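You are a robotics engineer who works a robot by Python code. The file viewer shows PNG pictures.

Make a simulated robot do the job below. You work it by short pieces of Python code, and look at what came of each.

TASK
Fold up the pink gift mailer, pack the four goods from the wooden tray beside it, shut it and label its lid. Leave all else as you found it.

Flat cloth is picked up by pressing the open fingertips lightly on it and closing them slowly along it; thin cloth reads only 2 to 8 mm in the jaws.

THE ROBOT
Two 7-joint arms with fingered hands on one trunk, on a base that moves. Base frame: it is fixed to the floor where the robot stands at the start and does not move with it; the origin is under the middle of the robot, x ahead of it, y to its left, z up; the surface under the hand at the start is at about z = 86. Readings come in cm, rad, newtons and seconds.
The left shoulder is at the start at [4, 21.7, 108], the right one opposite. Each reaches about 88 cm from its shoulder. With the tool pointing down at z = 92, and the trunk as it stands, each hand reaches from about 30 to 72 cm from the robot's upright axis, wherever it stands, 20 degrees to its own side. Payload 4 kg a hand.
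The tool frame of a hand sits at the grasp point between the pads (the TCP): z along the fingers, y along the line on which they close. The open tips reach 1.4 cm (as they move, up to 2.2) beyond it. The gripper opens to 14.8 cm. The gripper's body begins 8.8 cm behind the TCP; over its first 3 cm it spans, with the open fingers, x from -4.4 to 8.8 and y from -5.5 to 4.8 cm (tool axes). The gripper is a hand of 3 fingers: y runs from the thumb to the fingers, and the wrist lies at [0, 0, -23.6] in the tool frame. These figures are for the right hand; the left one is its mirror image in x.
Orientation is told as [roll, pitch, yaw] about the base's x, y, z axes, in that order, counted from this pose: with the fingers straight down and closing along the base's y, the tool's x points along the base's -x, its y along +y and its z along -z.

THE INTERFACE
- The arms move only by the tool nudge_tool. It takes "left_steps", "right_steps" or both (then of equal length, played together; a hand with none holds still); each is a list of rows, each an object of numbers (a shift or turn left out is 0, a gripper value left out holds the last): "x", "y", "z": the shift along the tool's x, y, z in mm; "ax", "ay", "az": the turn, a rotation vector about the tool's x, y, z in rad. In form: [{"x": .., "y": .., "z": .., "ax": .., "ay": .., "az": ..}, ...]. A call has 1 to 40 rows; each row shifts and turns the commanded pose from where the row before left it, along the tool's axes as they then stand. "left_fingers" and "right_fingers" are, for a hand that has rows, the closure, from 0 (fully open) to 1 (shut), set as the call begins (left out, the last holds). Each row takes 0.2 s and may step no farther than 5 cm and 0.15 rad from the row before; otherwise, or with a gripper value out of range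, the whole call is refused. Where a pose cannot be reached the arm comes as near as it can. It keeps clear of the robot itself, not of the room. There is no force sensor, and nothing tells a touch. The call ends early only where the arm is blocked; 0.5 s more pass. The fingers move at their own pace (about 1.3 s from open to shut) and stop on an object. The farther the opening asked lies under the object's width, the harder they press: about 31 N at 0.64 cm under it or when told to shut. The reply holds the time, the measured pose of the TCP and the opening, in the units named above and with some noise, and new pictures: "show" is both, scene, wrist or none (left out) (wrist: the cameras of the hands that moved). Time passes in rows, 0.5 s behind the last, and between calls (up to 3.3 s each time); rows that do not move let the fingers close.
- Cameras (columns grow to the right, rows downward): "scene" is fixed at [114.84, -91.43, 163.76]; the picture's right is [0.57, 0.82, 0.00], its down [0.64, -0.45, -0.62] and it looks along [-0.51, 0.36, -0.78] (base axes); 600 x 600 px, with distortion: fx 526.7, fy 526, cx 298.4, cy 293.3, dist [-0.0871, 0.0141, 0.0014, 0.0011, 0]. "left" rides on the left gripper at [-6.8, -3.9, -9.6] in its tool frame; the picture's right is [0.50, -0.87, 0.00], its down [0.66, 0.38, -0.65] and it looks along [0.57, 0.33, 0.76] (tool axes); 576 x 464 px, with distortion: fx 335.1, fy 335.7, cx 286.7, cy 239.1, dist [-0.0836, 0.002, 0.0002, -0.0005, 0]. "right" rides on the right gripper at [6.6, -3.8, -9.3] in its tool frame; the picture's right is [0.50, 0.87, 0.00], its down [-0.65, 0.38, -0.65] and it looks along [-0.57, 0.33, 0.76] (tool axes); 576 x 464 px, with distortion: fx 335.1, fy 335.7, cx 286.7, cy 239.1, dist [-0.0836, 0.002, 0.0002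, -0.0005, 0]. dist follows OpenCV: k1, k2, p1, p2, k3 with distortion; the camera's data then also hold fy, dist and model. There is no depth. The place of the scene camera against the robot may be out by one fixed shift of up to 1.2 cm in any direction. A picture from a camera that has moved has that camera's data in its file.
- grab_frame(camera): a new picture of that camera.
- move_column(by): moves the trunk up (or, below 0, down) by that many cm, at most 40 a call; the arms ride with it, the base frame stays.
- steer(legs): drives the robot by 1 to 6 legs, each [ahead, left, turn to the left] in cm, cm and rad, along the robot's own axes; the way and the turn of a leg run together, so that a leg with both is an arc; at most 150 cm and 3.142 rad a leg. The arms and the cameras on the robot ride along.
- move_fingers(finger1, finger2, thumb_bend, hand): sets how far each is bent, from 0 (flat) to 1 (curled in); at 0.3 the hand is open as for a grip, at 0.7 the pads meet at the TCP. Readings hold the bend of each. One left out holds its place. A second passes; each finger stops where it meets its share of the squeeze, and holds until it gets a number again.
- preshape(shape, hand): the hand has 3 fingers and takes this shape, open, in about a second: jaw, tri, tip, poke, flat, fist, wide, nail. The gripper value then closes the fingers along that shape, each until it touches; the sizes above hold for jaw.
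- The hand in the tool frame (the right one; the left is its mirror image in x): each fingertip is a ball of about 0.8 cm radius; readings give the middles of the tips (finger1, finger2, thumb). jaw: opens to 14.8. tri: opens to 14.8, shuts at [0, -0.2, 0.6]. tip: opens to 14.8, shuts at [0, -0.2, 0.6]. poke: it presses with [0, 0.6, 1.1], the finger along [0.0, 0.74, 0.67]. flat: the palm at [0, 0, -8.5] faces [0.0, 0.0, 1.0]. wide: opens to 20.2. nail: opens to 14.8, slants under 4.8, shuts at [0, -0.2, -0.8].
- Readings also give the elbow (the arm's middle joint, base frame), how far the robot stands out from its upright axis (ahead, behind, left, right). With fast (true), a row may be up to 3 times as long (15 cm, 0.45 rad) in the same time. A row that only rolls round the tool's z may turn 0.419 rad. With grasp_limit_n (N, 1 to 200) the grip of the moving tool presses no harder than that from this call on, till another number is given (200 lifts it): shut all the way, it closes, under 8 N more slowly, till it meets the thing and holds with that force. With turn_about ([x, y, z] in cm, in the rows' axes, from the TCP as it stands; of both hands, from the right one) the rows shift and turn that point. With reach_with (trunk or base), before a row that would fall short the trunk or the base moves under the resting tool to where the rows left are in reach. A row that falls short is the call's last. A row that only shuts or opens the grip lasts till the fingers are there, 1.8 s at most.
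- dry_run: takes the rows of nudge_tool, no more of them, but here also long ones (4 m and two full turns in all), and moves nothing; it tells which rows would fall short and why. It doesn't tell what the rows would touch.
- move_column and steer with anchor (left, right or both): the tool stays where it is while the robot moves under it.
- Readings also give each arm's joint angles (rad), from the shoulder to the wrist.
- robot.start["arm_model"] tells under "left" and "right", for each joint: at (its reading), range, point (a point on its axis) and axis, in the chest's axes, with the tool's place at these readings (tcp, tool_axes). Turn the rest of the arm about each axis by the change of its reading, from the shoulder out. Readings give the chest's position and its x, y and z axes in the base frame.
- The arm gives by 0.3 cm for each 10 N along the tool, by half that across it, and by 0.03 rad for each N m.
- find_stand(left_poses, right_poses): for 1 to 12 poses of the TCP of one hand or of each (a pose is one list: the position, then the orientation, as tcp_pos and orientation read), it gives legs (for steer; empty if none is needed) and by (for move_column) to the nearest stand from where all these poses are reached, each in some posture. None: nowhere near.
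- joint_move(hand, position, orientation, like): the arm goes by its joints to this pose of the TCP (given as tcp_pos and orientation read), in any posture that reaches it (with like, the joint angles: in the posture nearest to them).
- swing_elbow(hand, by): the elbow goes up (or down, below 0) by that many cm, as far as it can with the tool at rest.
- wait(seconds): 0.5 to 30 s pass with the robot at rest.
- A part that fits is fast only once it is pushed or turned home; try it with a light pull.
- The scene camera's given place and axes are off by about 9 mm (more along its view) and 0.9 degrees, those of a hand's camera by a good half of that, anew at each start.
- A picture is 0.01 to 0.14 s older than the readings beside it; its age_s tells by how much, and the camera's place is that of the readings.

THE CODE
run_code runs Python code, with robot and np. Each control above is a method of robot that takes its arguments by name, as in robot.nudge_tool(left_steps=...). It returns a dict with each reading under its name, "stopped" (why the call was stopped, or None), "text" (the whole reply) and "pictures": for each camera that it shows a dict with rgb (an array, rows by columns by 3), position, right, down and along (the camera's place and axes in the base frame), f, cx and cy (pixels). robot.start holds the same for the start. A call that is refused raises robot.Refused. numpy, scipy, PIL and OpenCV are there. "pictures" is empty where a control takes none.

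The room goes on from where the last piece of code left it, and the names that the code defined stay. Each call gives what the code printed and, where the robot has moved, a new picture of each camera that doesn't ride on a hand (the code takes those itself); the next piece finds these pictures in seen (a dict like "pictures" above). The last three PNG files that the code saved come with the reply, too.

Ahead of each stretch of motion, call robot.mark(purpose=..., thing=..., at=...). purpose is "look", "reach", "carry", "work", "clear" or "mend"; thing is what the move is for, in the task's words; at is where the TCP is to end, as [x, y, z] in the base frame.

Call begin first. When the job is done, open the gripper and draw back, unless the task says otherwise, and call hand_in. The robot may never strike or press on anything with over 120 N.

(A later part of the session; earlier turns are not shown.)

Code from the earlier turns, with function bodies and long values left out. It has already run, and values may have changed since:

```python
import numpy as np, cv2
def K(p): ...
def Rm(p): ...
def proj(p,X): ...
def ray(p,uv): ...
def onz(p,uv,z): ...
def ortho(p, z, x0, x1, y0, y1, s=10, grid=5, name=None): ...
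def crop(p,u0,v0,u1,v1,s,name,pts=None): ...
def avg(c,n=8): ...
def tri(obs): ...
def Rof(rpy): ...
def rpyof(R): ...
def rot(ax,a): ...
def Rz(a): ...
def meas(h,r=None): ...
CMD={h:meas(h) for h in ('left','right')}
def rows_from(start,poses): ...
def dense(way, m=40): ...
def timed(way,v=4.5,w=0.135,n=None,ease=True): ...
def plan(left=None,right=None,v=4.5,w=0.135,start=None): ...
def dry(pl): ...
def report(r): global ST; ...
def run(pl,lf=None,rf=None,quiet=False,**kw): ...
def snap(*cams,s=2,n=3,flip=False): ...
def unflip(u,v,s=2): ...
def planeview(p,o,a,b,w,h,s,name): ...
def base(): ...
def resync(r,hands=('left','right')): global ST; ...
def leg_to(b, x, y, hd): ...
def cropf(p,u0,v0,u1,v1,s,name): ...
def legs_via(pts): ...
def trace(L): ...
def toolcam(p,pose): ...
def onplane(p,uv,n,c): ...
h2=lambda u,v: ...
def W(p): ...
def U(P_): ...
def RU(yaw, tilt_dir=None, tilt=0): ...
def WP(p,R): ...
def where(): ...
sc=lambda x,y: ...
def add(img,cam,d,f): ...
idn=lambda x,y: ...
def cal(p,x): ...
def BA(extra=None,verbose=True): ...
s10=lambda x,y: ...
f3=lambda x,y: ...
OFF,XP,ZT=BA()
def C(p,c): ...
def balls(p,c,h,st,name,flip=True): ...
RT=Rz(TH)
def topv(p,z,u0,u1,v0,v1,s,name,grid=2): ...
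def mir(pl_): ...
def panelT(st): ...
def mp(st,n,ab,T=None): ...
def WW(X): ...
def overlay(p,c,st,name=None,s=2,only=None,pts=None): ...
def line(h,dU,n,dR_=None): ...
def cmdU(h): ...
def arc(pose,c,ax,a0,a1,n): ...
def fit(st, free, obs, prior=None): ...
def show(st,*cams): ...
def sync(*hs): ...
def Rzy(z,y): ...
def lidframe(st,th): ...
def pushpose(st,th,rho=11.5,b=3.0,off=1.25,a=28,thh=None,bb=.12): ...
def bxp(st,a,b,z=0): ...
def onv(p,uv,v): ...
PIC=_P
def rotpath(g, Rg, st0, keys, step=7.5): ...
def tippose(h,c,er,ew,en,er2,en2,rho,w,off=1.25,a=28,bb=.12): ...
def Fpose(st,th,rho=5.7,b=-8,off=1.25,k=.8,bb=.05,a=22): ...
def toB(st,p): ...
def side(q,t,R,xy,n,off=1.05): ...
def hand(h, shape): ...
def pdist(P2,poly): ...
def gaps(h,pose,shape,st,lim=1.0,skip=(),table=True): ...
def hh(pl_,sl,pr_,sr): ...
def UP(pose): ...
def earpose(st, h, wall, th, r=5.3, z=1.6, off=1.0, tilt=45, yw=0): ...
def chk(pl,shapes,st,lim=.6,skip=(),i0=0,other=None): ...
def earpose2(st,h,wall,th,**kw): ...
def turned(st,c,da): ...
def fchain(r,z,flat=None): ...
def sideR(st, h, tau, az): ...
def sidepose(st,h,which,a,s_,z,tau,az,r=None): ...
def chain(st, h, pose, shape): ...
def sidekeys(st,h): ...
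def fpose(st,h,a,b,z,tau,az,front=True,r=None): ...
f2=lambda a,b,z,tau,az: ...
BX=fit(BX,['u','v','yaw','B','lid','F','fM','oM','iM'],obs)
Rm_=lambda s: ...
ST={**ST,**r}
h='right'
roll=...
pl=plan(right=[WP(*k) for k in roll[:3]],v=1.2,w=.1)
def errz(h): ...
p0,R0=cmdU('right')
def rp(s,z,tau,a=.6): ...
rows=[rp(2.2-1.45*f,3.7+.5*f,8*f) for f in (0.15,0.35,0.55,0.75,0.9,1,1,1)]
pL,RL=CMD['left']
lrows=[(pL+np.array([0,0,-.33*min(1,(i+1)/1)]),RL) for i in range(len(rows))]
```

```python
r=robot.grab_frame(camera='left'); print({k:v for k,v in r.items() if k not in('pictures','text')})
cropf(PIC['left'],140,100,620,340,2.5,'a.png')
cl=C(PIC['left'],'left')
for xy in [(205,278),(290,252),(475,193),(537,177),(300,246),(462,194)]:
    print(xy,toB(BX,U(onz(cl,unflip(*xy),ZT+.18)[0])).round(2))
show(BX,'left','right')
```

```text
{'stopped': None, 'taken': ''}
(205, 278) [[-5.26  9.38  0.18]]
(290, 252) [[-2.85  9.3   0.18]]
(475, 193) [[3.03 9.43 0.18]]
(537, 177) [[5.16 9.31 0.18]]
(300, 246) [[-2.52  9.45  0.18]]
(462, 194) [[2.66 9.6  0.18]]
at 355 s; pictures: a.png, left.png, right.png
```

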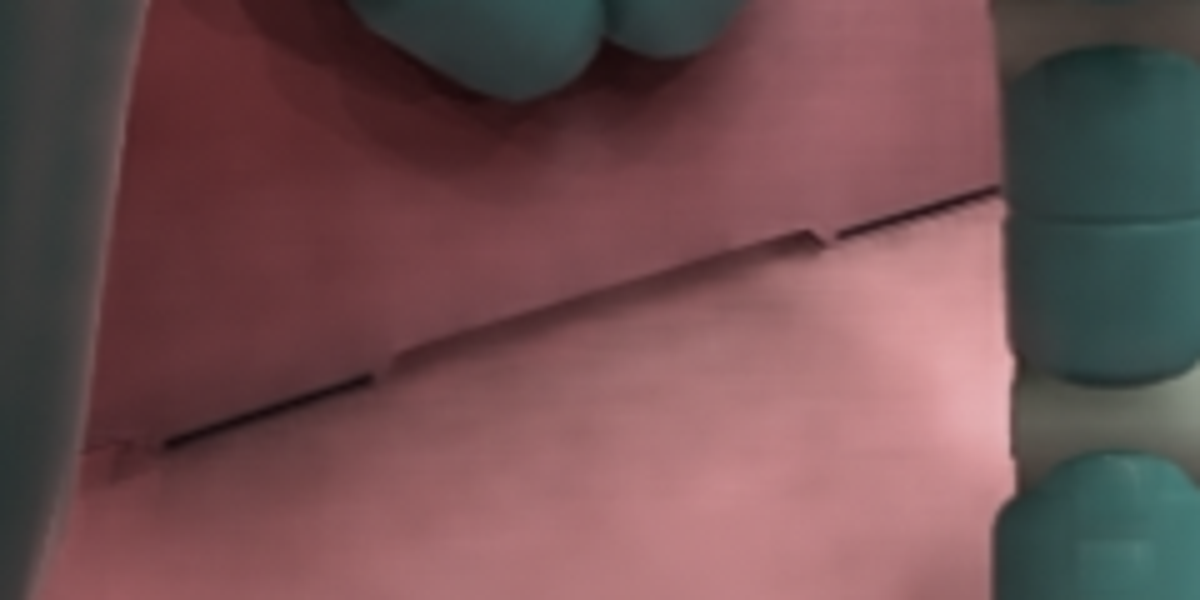

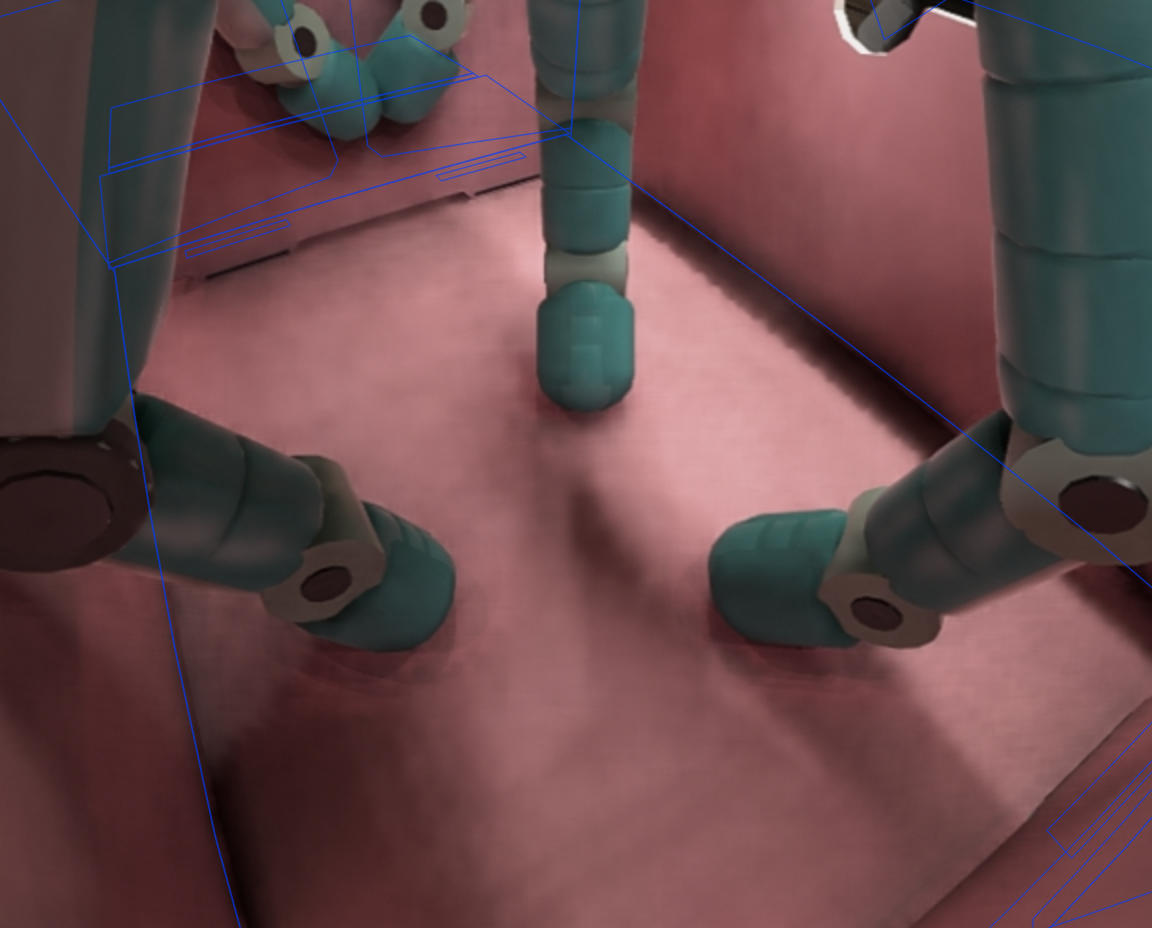

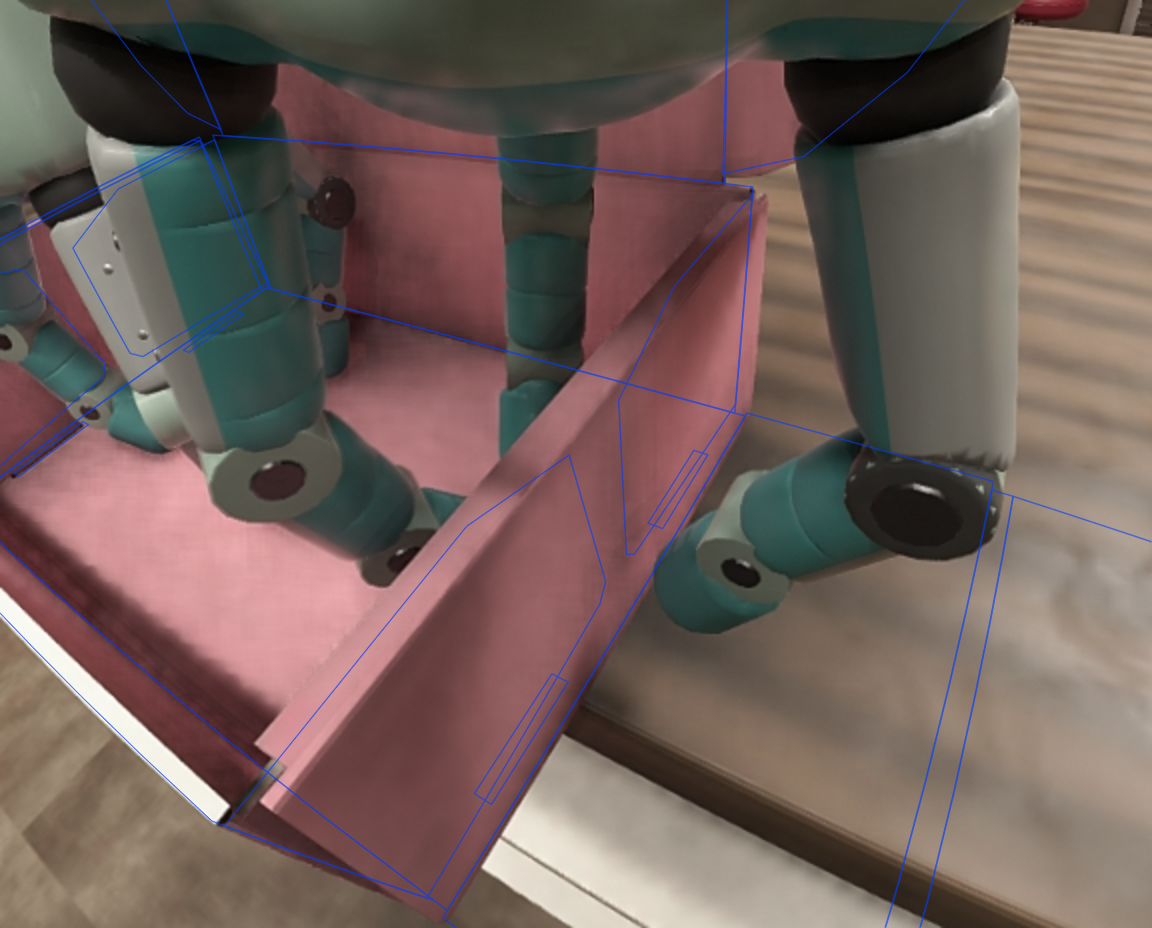

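```python
rows=[rp(.75+.1*f,4.2+.65*f,8+5*f) for f in (0.25,0.5,0.75,1,1,1)]
r=run({'right':rows},rf=1.0)
print(ST['right_fingertips'])
snap('right','left',flip=True)
```

```text
left pos [ 87.28 -63.67  87.43] err [-0.23  0.2   1.17] rot err [0.008, 0.011, -0.0] gap 5.86 bend [0.58, 0.58, 0.54] q [1.888, 0.293, -1.897, 1.873, -1.785, 1.496, 1.054]
right pos [ 89.35 -49.79  90.6 ] err [-0.04 -0.11 -0.39] rot err [-0.003, -0.005, 0.001] gap 1.69 bend [0.72, 0.71, 0.61] q [2.194, 0.557, -2.257, 2.046, -1.37, 1.012, 2.459]
t 356.3 stopped: None ["right joints allow a turn about the tool's z of: [0.698, -5.411]"]
[[0.5, 0.11, 0.48], [-0.49, 0.03, 0.45], [0.06, -1.85, 0.26]]
at 356 s; pictures: scene, right.png, left.png
```

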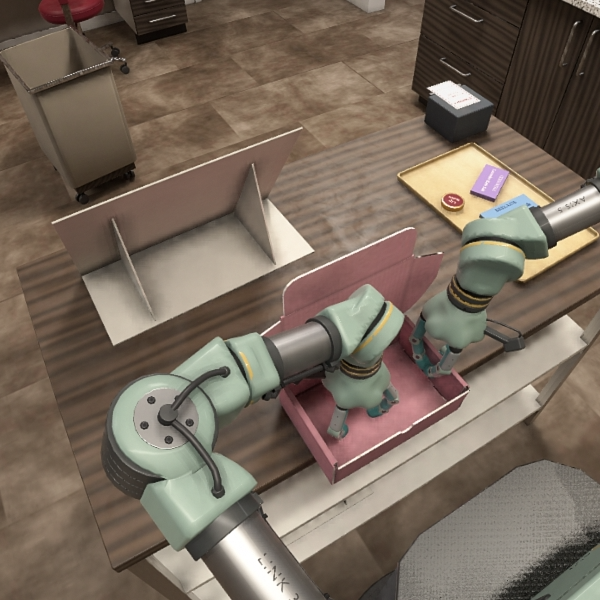

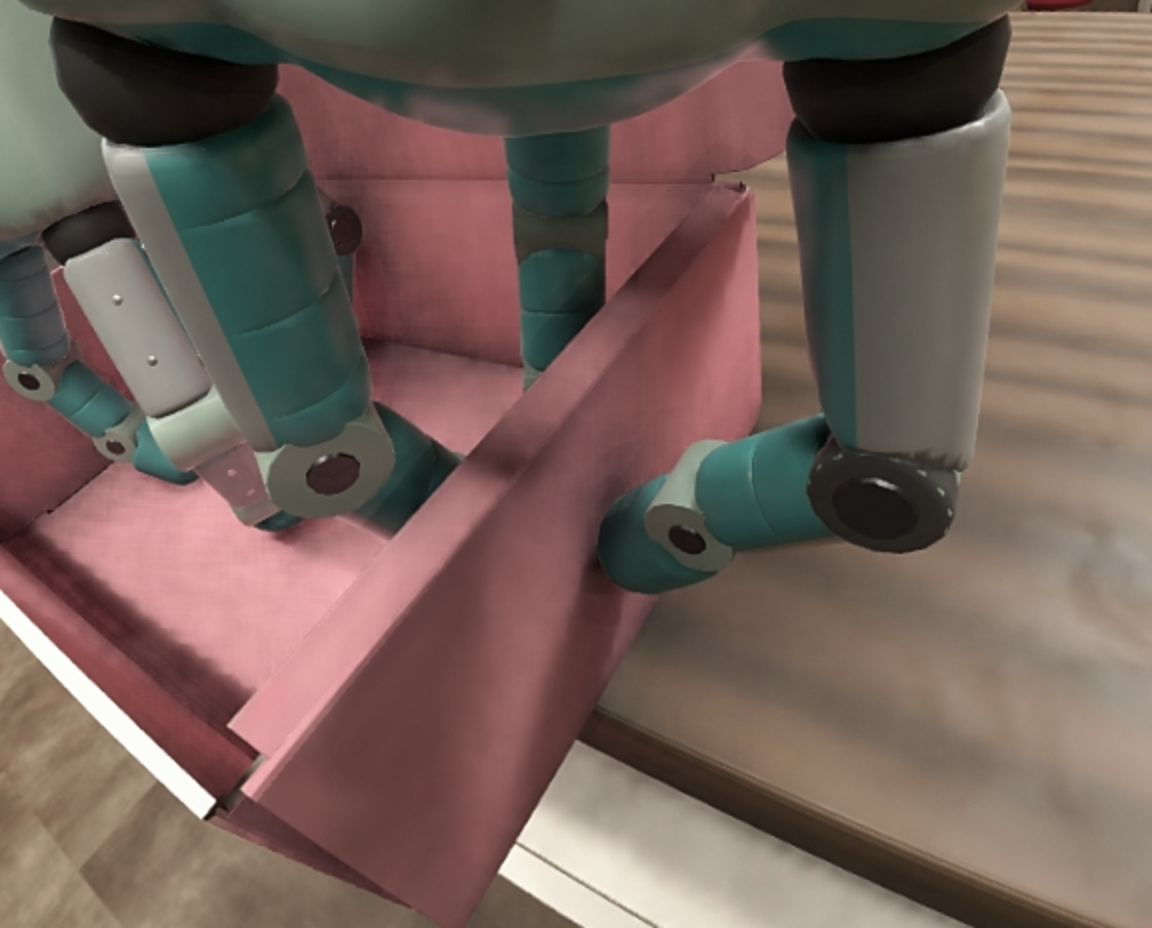

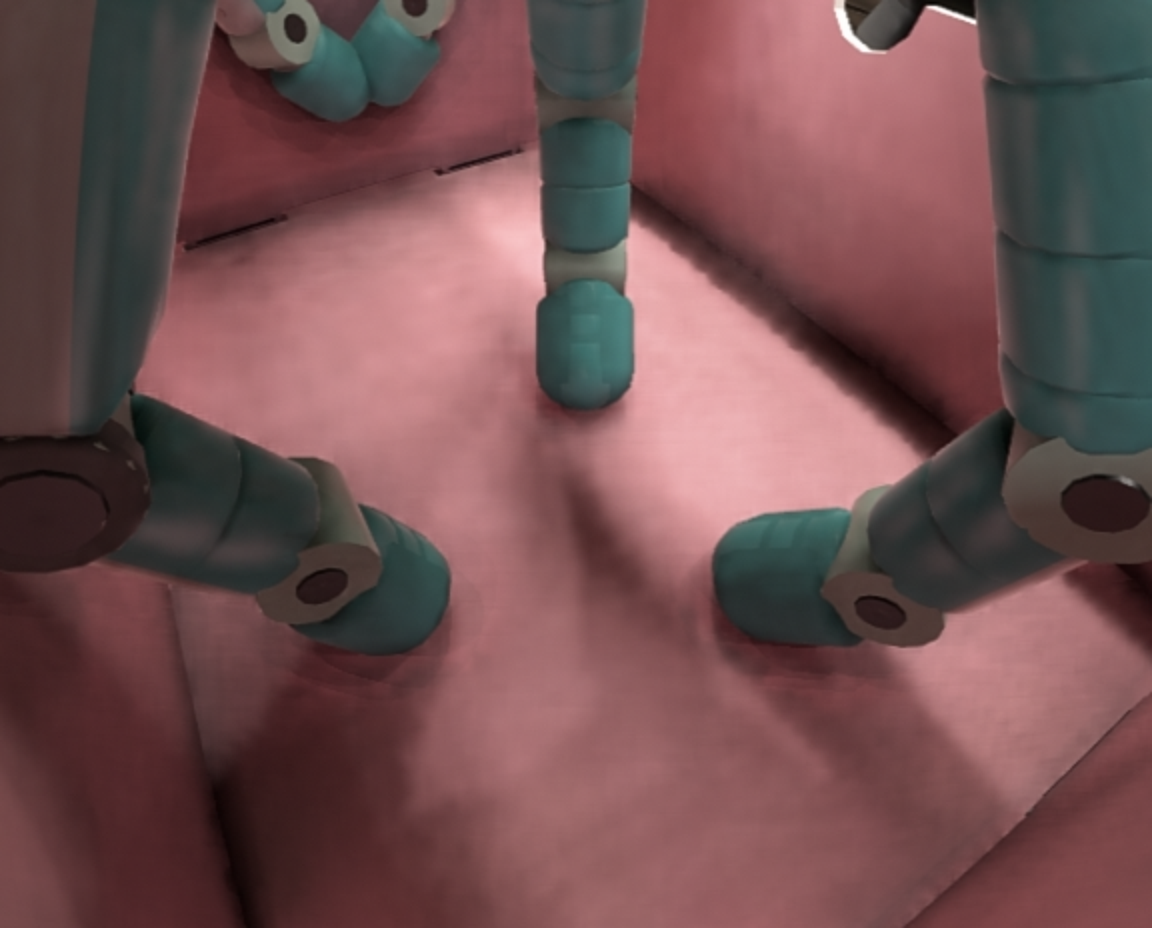

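```python
p0,R0=cmdU('right'); c=p0+R0@[0,-.9,.4]
rows=[]
for f in (.2,.4,.6,.8,1,1,1):
    R=sideR(BX,'right',13-13*f,90); rows.append(WP(c+[0,0,-1.3*f]-R@[0,-.9,.4],R))
r=run({'right':rows})
print(ST['right_fingertips'])
snap('right','left',flip=True); cropf(PIC['left'],140,80,620,320,2.5,'a.png')
```

```text
left pos [ 87.31 -63.68  87.43] err [-0.2   0.19  1.17] rot err [0.008, 0.011, -0.0] gap 5.89 bend [0.58, 0.58, 0.53] q [1.887, 0.291, -1.899, 1.866, -1.785, 1.496, 1.051]
right pos [ 89.34 -50.02  90.27] err [-0.04 -0.23  0.77] rot err [-0.009, 0.006, 0.0] gap 1.7 bend [0.72, 0.72, 0.61] q [2.224, 0.38, -2.281, 2.002, -1.433, 1.145, 2.527]
t 358.0 stopped: None ["right joints allow a turn about the tool's z of: [0.524, -5.411]"]
[[0.45, -0.01, 0.32], [-0.39, -0.03, 0.49], [0.08, -1.82, 0.14]]
at 358 s; pictures: scene, right.png, left.png, a.png
```

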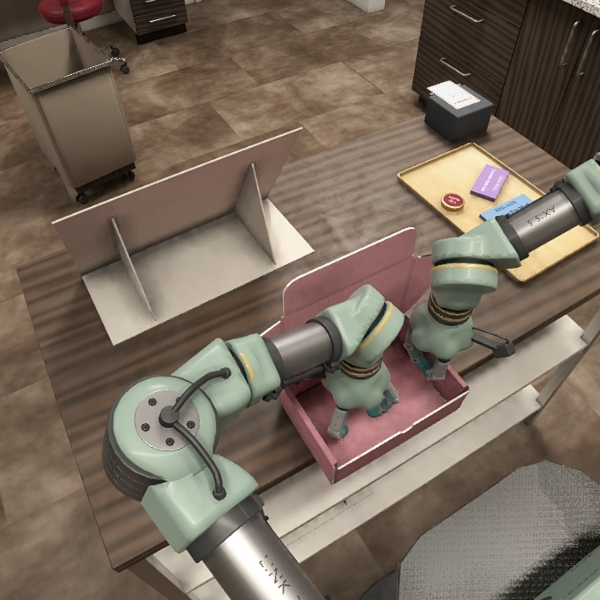

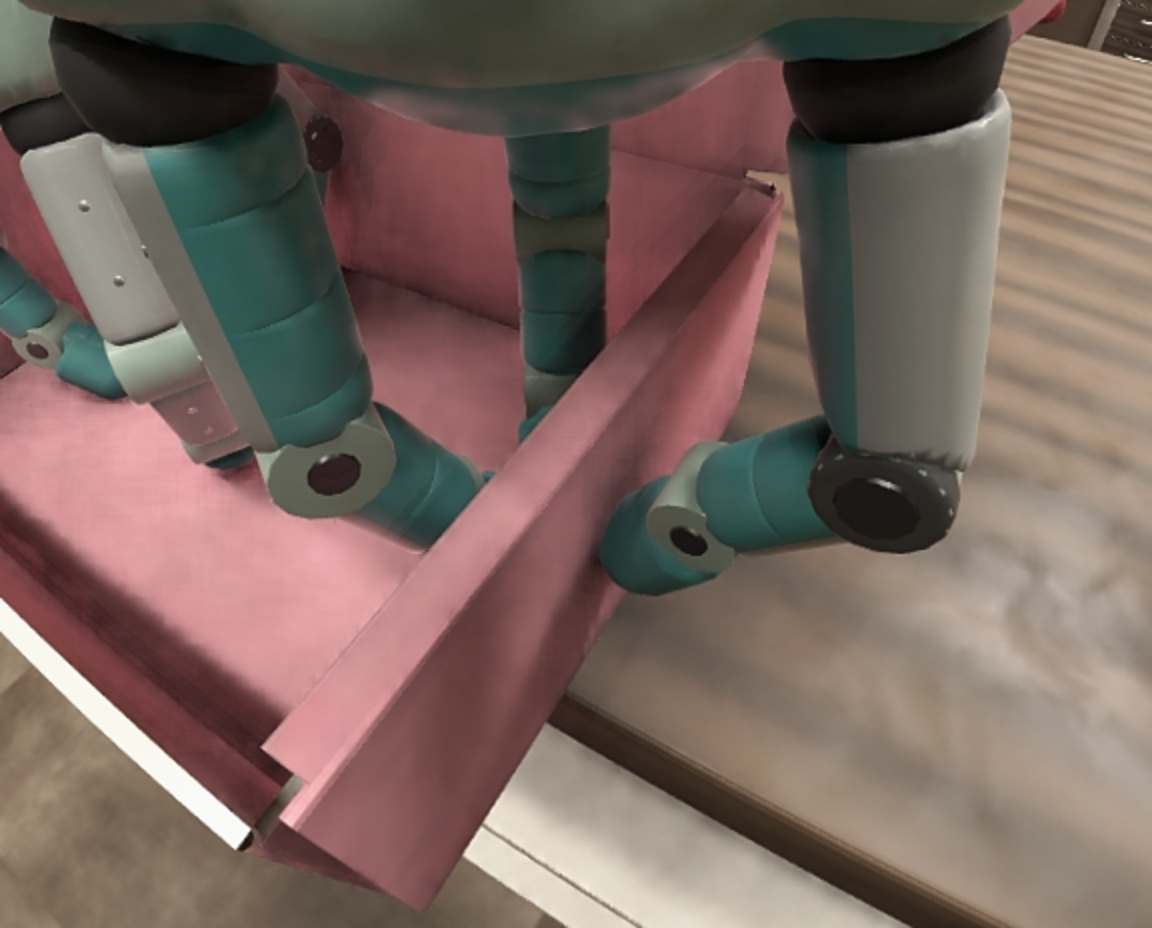

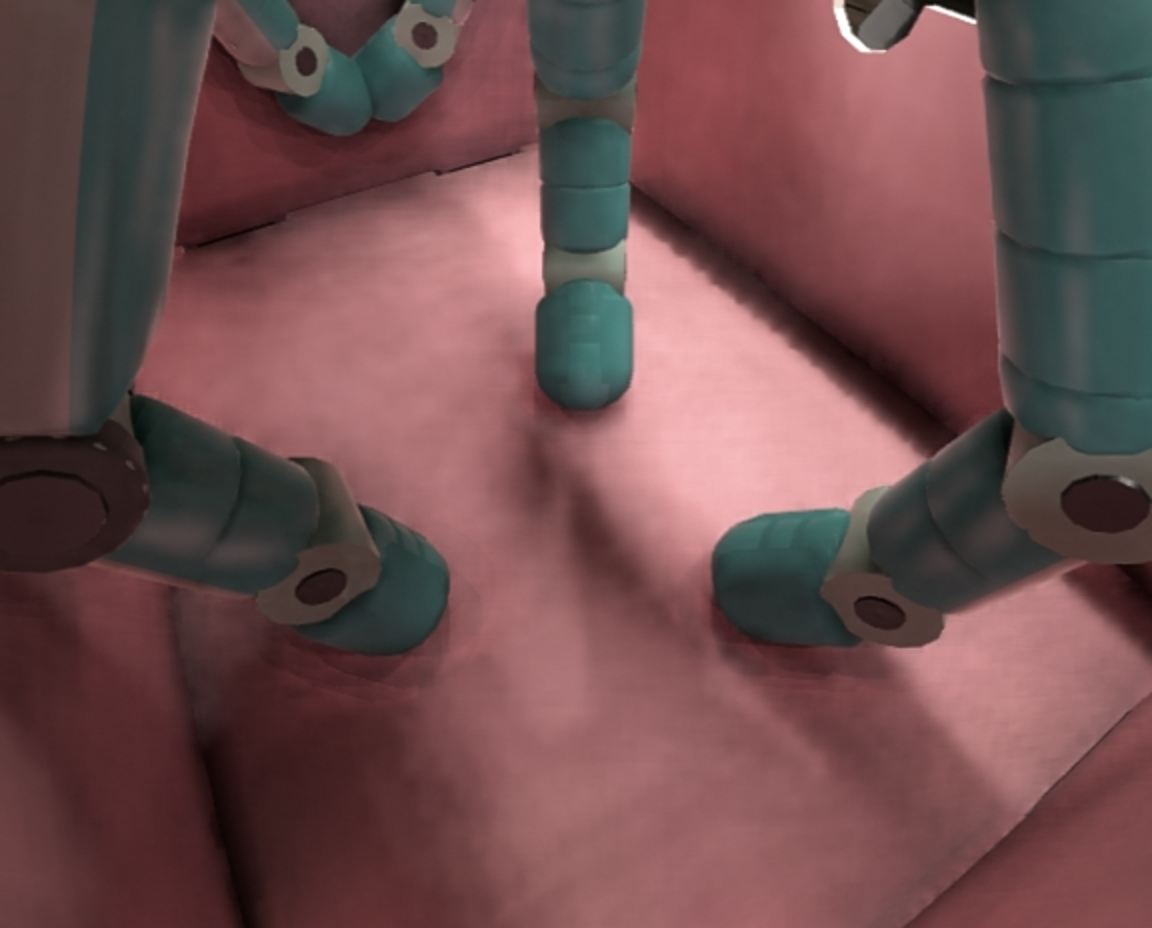

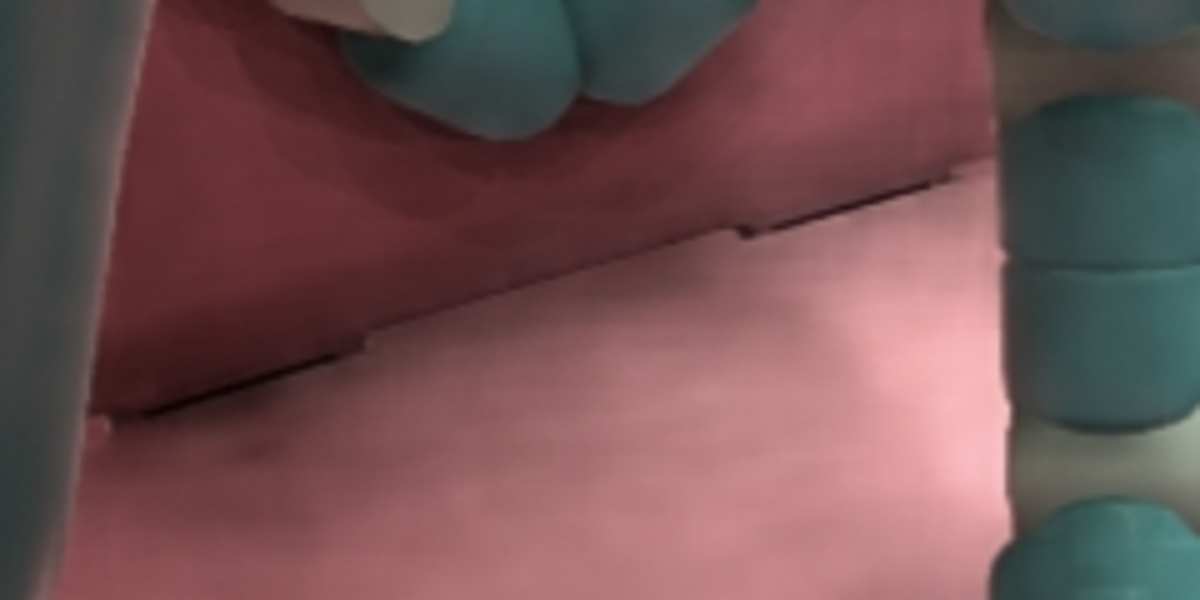

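```python
snap('scene',n=6); cs=C(PIC['scene'],'scene')
print('foot',U(onz(cs,h2(1060,848),0)[0]))
for xy in [(795,352),(945,285),(1198,465),(1040,563)]: print('tray',U(onz(cs,h2(*xy),ZT+1.8)[0]).round(1))
for n,xy in dict(green=(1025,485),blue=(1022,424),purple=(980,362),tin=(905,400)).items(): print(n,U(onz(cs,h2(*xy),ZT+2.3)[0]).round(1))
where()
print(ST['text'])
```

```text
foot [-17.52 -75.01 -86.14]
tray [ 26.4 -38.6   1.8]
tray [ 27.5 -62.    1.8]
tray [ -9.1 -63.6   1.8]
tray [-10.2 -39.7   1.8]
green [ -2.3 -45.3   2.3]
blue [  4.4 -51.5   2.3]
purple [ 14.1 -54.8   2.3]
tin [ 13.5 -43.4   2.3]
left tcp [-15.65   1.93   1.29] z [ 0.01 -0.01 -1.  ] y [-1.    0.   -0.01] elbow [-21.29  28.34  32.64] tips [[-17.33, 4.63, 0.87], [-17.28, -0.87, 0.98], [-12.15, 1.98, 0.96]]
right tcp [-16.41 -11.86   4.13] z [ 0.01  0.01 -1.  ] y [0.   1.   0.01] elbow [-26.19 -34.16  41.96] tips [[-16.86, -11.86, 3.81], [-16.02, -11.88, 3.64], [-16.49, -13.67, 3.97]]
base [-59.38  -1.36 -86.14] 174.92401485344033 chest z 108.55
clock: 358.0
left_tcp_pos: [87.31, -63.68, 87.43]
left_orientation: [-0.012, 0.007, -1.667]
left_finger_gap: 5.89
left_shape: jaw
left_bend: [0.58, 0.58, 0.53]
left_fingertips: [[-2.69, 1.7, 0.38], [2.81, 1.63, 0.31], [-0.06, -3.49, 0.37]]
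left_joint angles: [1.887, 0.291, -1.899, 1.866, -1.785, 1.496, 1.051]
left_elbow: [90.5, -90.49, 118.78]
right_tcp_pos: [89.34, -50.02, 90.27]
right_orientation: [0.01, -0.005, 3.049]
right_finger_gap: 1.7
right_shape: jaw
right_bend: [0.72, 0.72, 0.61]
right_fingertips: [[0.45, -0.01, 0.32], [-0.39, -0.03, 0.49], [0.08, -1.82, 0.14]]
right_joint angles: [2.224, 0.38, -2.281, 2.002, -1.433, 1.145, 2.527]
right_elbow: [101.13, -28.71, 128.1]
right joints allow a turn about the tool's z of: [0.524, -5.411]
trunk travel left (down, up): [-25.6, 25.0]
robot x, y, heading: [131.16, -64.42, 3.053]
stands out: [51.3, 27.6, 35.8, 40.5]
chest position: [131.1, -64.58, 108.55]
chest axes: [[-0.9962, 0.0866, -0.0008], [-0.0866, -0.9962, 0.0005], [-0.0008, 0.0005, 1.0]]
at 358 s; pictures: scene.png
```

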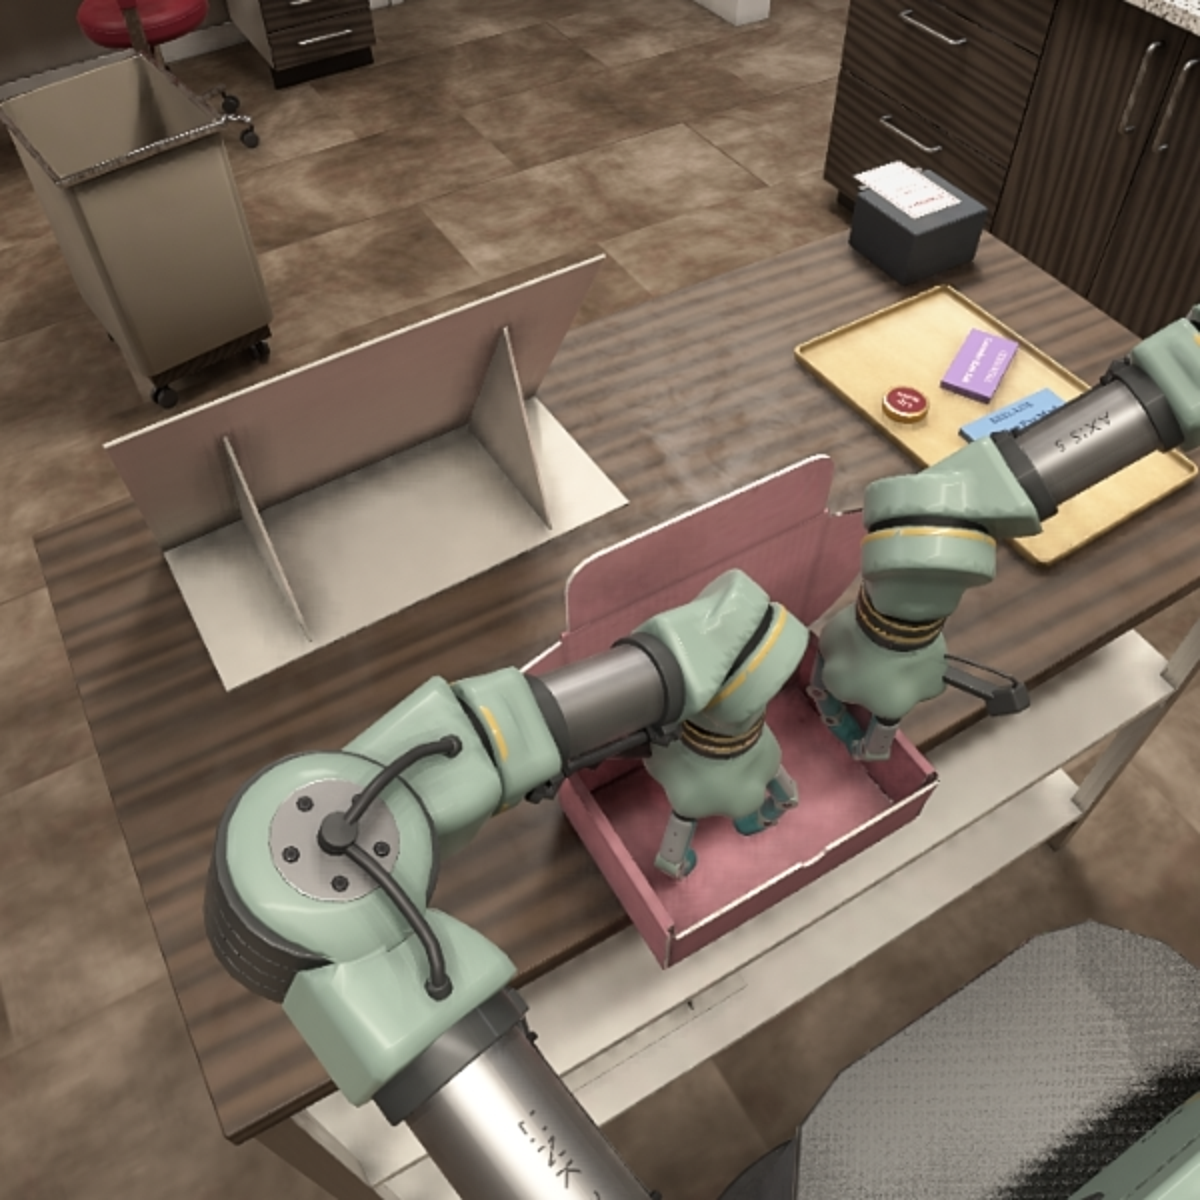

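```python
r=robot.wait(seconds=4); report(r)
pl_,Rl=meas('left'); pr_,Rr=meas('right')
tl=(np.array([pl_[0]+.25,pl_[1],ZT+2.4]),CMD['left'][1]); tr=(np.array([pr_[0],pr_[1]+.05,pr_[2]-.03]),CMD['right'][1])
mv=RT@np.array([8.5,-18,0])
robot.mark(purpose='carry',thing='pink gift mailer',at=[float(x) for x in tr[0]+mv])
r=run(plan(left=[tl],right=[tr],v=.8))
b=base(); L=[leg_to(b,b[0]+mv[0],b[1]+mv[1],b[2])]; print(L)
r=robot.steer(legs=L); resync(r); report(r); where()
snap('right','left','scene',flip=True)
```

```text
left pos [ 87.3  -63.68  87.43] err [-0.21  0.19  1.17] rot err [0.008, 0.011, -0.0] gap 5.89 bend [0.58, 0.58, 0.53] q [1.887, 0.291, -1.899, 1.866, -1.785, 1.496, 1.049]
right pos [ 89.33 -50.02  90.27] err [-0.05 -0.23  0.77] rot err [-0.008, 0.006, 0.0] gap 1.7 bend [0.72, 0.72, 0.61] q [2.224, 0.379, -2.281, 2.0, -1.431, 1.148, 2.525]
t 362.0 stopped: None []
left pos [ 87.37 -63.62  88.44] err [-0.18  0.06 -0.1 ] rot err [-0.0, -0.001, 0.002] gap 6.13 bend [0.54, 0.54, 0.53] q [1.911, 0.291, -1.887, 1.869, -1.759, 1.522, 1.037]
right pos [ 89.28 -50.11  90.26] err [-0.05 -0.14  0.02] rot err [-0.007, 0.002, 0.002] gap 1.63 bend [0.72, 0.72, 0.61] q [2.229, 0.379, -2.276, 2.005, -1.426, 1.152, 2.527]
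t 363.5 stopped: None ["left joints allow a turn about the tool's z of: [4.014, -2.618]", "right joints allow a turn about the tool's z of: [0.524, -5.411]"]
[[8.435853094095368, -18.030152039703978, 0.0]]
left pos [ 80.64 -44.62  88.58] err [0. 0. 0.] rot err [0.0, 0.0, 0.0] gap 6.13 bend [0.54, 0.54, 0.53] q [1.909, 0.29, -1.887, 1.866, -1.759, 1.522, 1.037]
right pos [ 82.42 -31.03  90.33] err [0. 0. 0.] rot err [0.0, 0.0, 0.0] gap 1.63 bend [0.72, 0.72, 0.61] q [2.229, 0.379, -2.278, 2.005, -1.428, 1.152, 2.525]
t 365.8 stopped: None []
left tcp [ -7.25 -16.43   2.44] z [-0.  0. -1.] y [-1.  0.  0.] elbow [-12.84   9.87  33.23] tips [[-9.14, -13.15, 1.83], [-9.17, -19.76, 1.88], [-3.29, -16.45, 1.88]]
right tcp [ -7.77 -30.13   4.19] z [ 0.    0.01 -1.  ] y [-0.  1.  0.] elbow [-17.82 -52.24  42.14] tips [[-8.22, -30.14, 3.87], [-7.38, -30.15, 3.7], [-7.82, -32.01, 3.93]]
base [-51.1  -19.71 -86.14] 175.15319797149266 chest z 108.51
at 366 s; pictures: scene, right.png, left.png, scene.png
```

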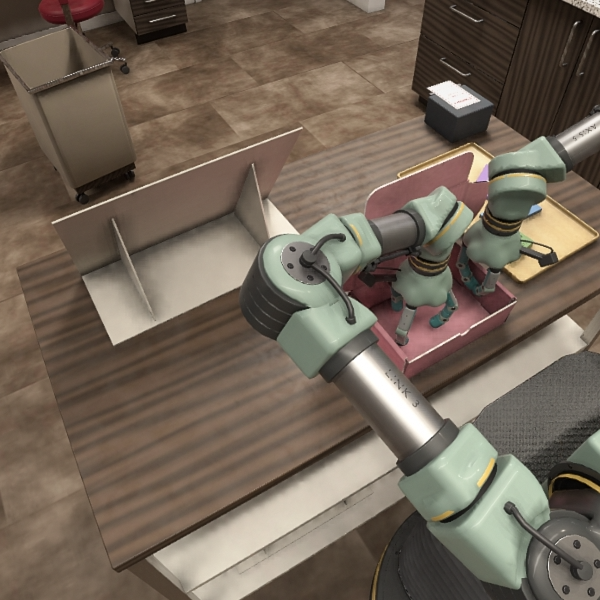

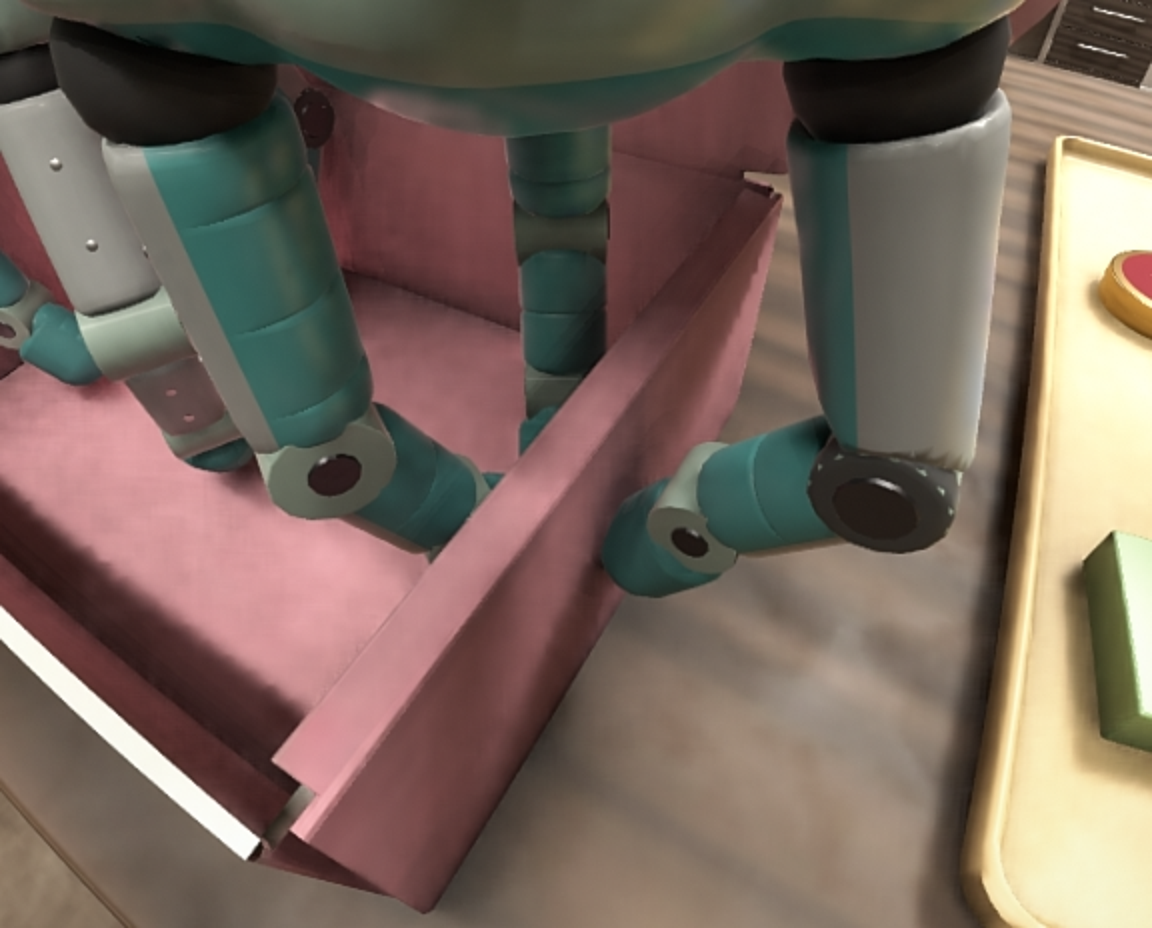

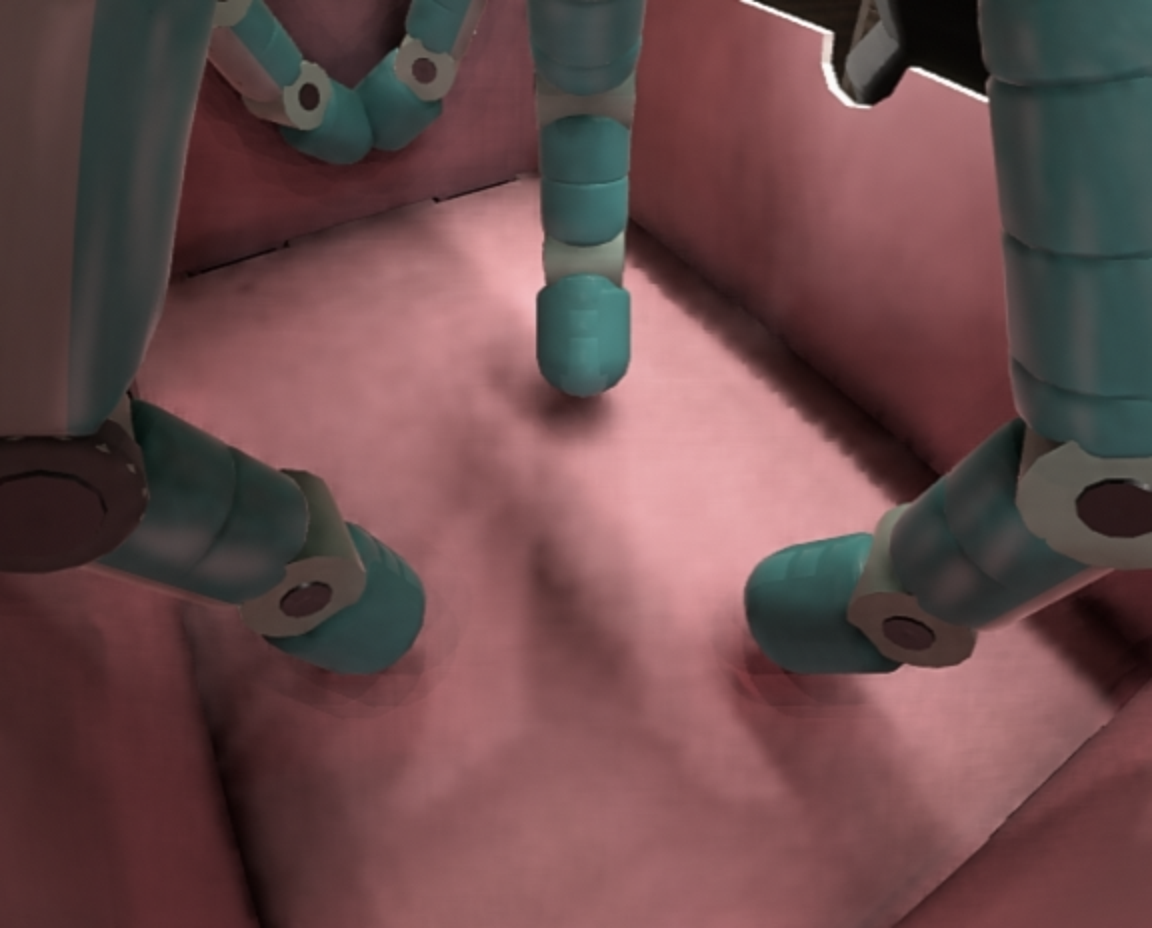

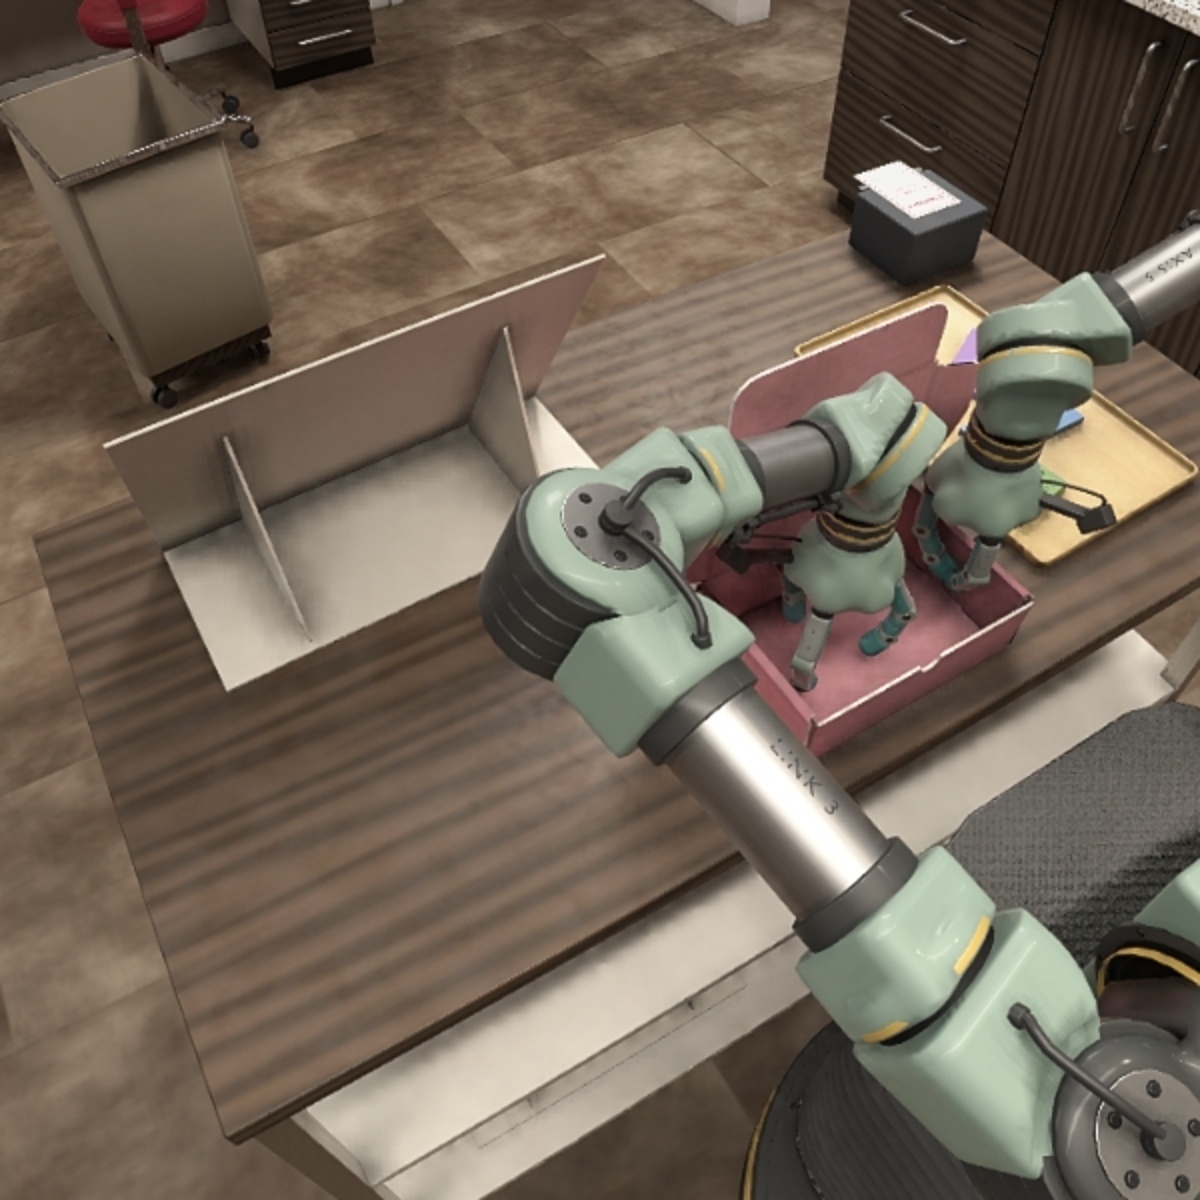

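```python
BX.update(u=-7.2,v=-19.45,yaw=180.2,oP=90,sP=90,iP=90,eFP=90)
obs=[('right','F',(14.85,11.5),(255,856)),('right','oP',(7.8,11.85),(430,912)),('right','oP',(-7.8,19.05),(783,197)),('right','B',(-14.8,11.5),(774,190)),('right','lid',(-14.8,10.75),(744,180)),
('scene','F',(14.85,-11.5),(815,722)),('scene','F',(14.85,11.5),(1031,600)),('scene','oM',(7.8,-11.85),(810,757)),('scene','lid',(-29.75,10.75),(937,365)),('left','F',(14.85,-1.1),(910,66)),('left','F',(14.85,1.1),(830,33))]
BX=fit(BX,['u','v','yaw','F','B','lid'],obs)
show(BX,'right','left','scene')
```

```text
{'u': (-7.21, 0.11), 'v': (-19.59, 0.05), 'yaw': (180.18, 0.3), 'F': (85.14, 0.93), 'B': (85.38, 1.81), 'lid': (7.59, 2.99)}
res [0.7 0.3 0.  0.2 0.4 0.8 0.9 8.4 1.9 3.1 3.3]
at 366 s; pictures: right.png, left.png, scene.png
```

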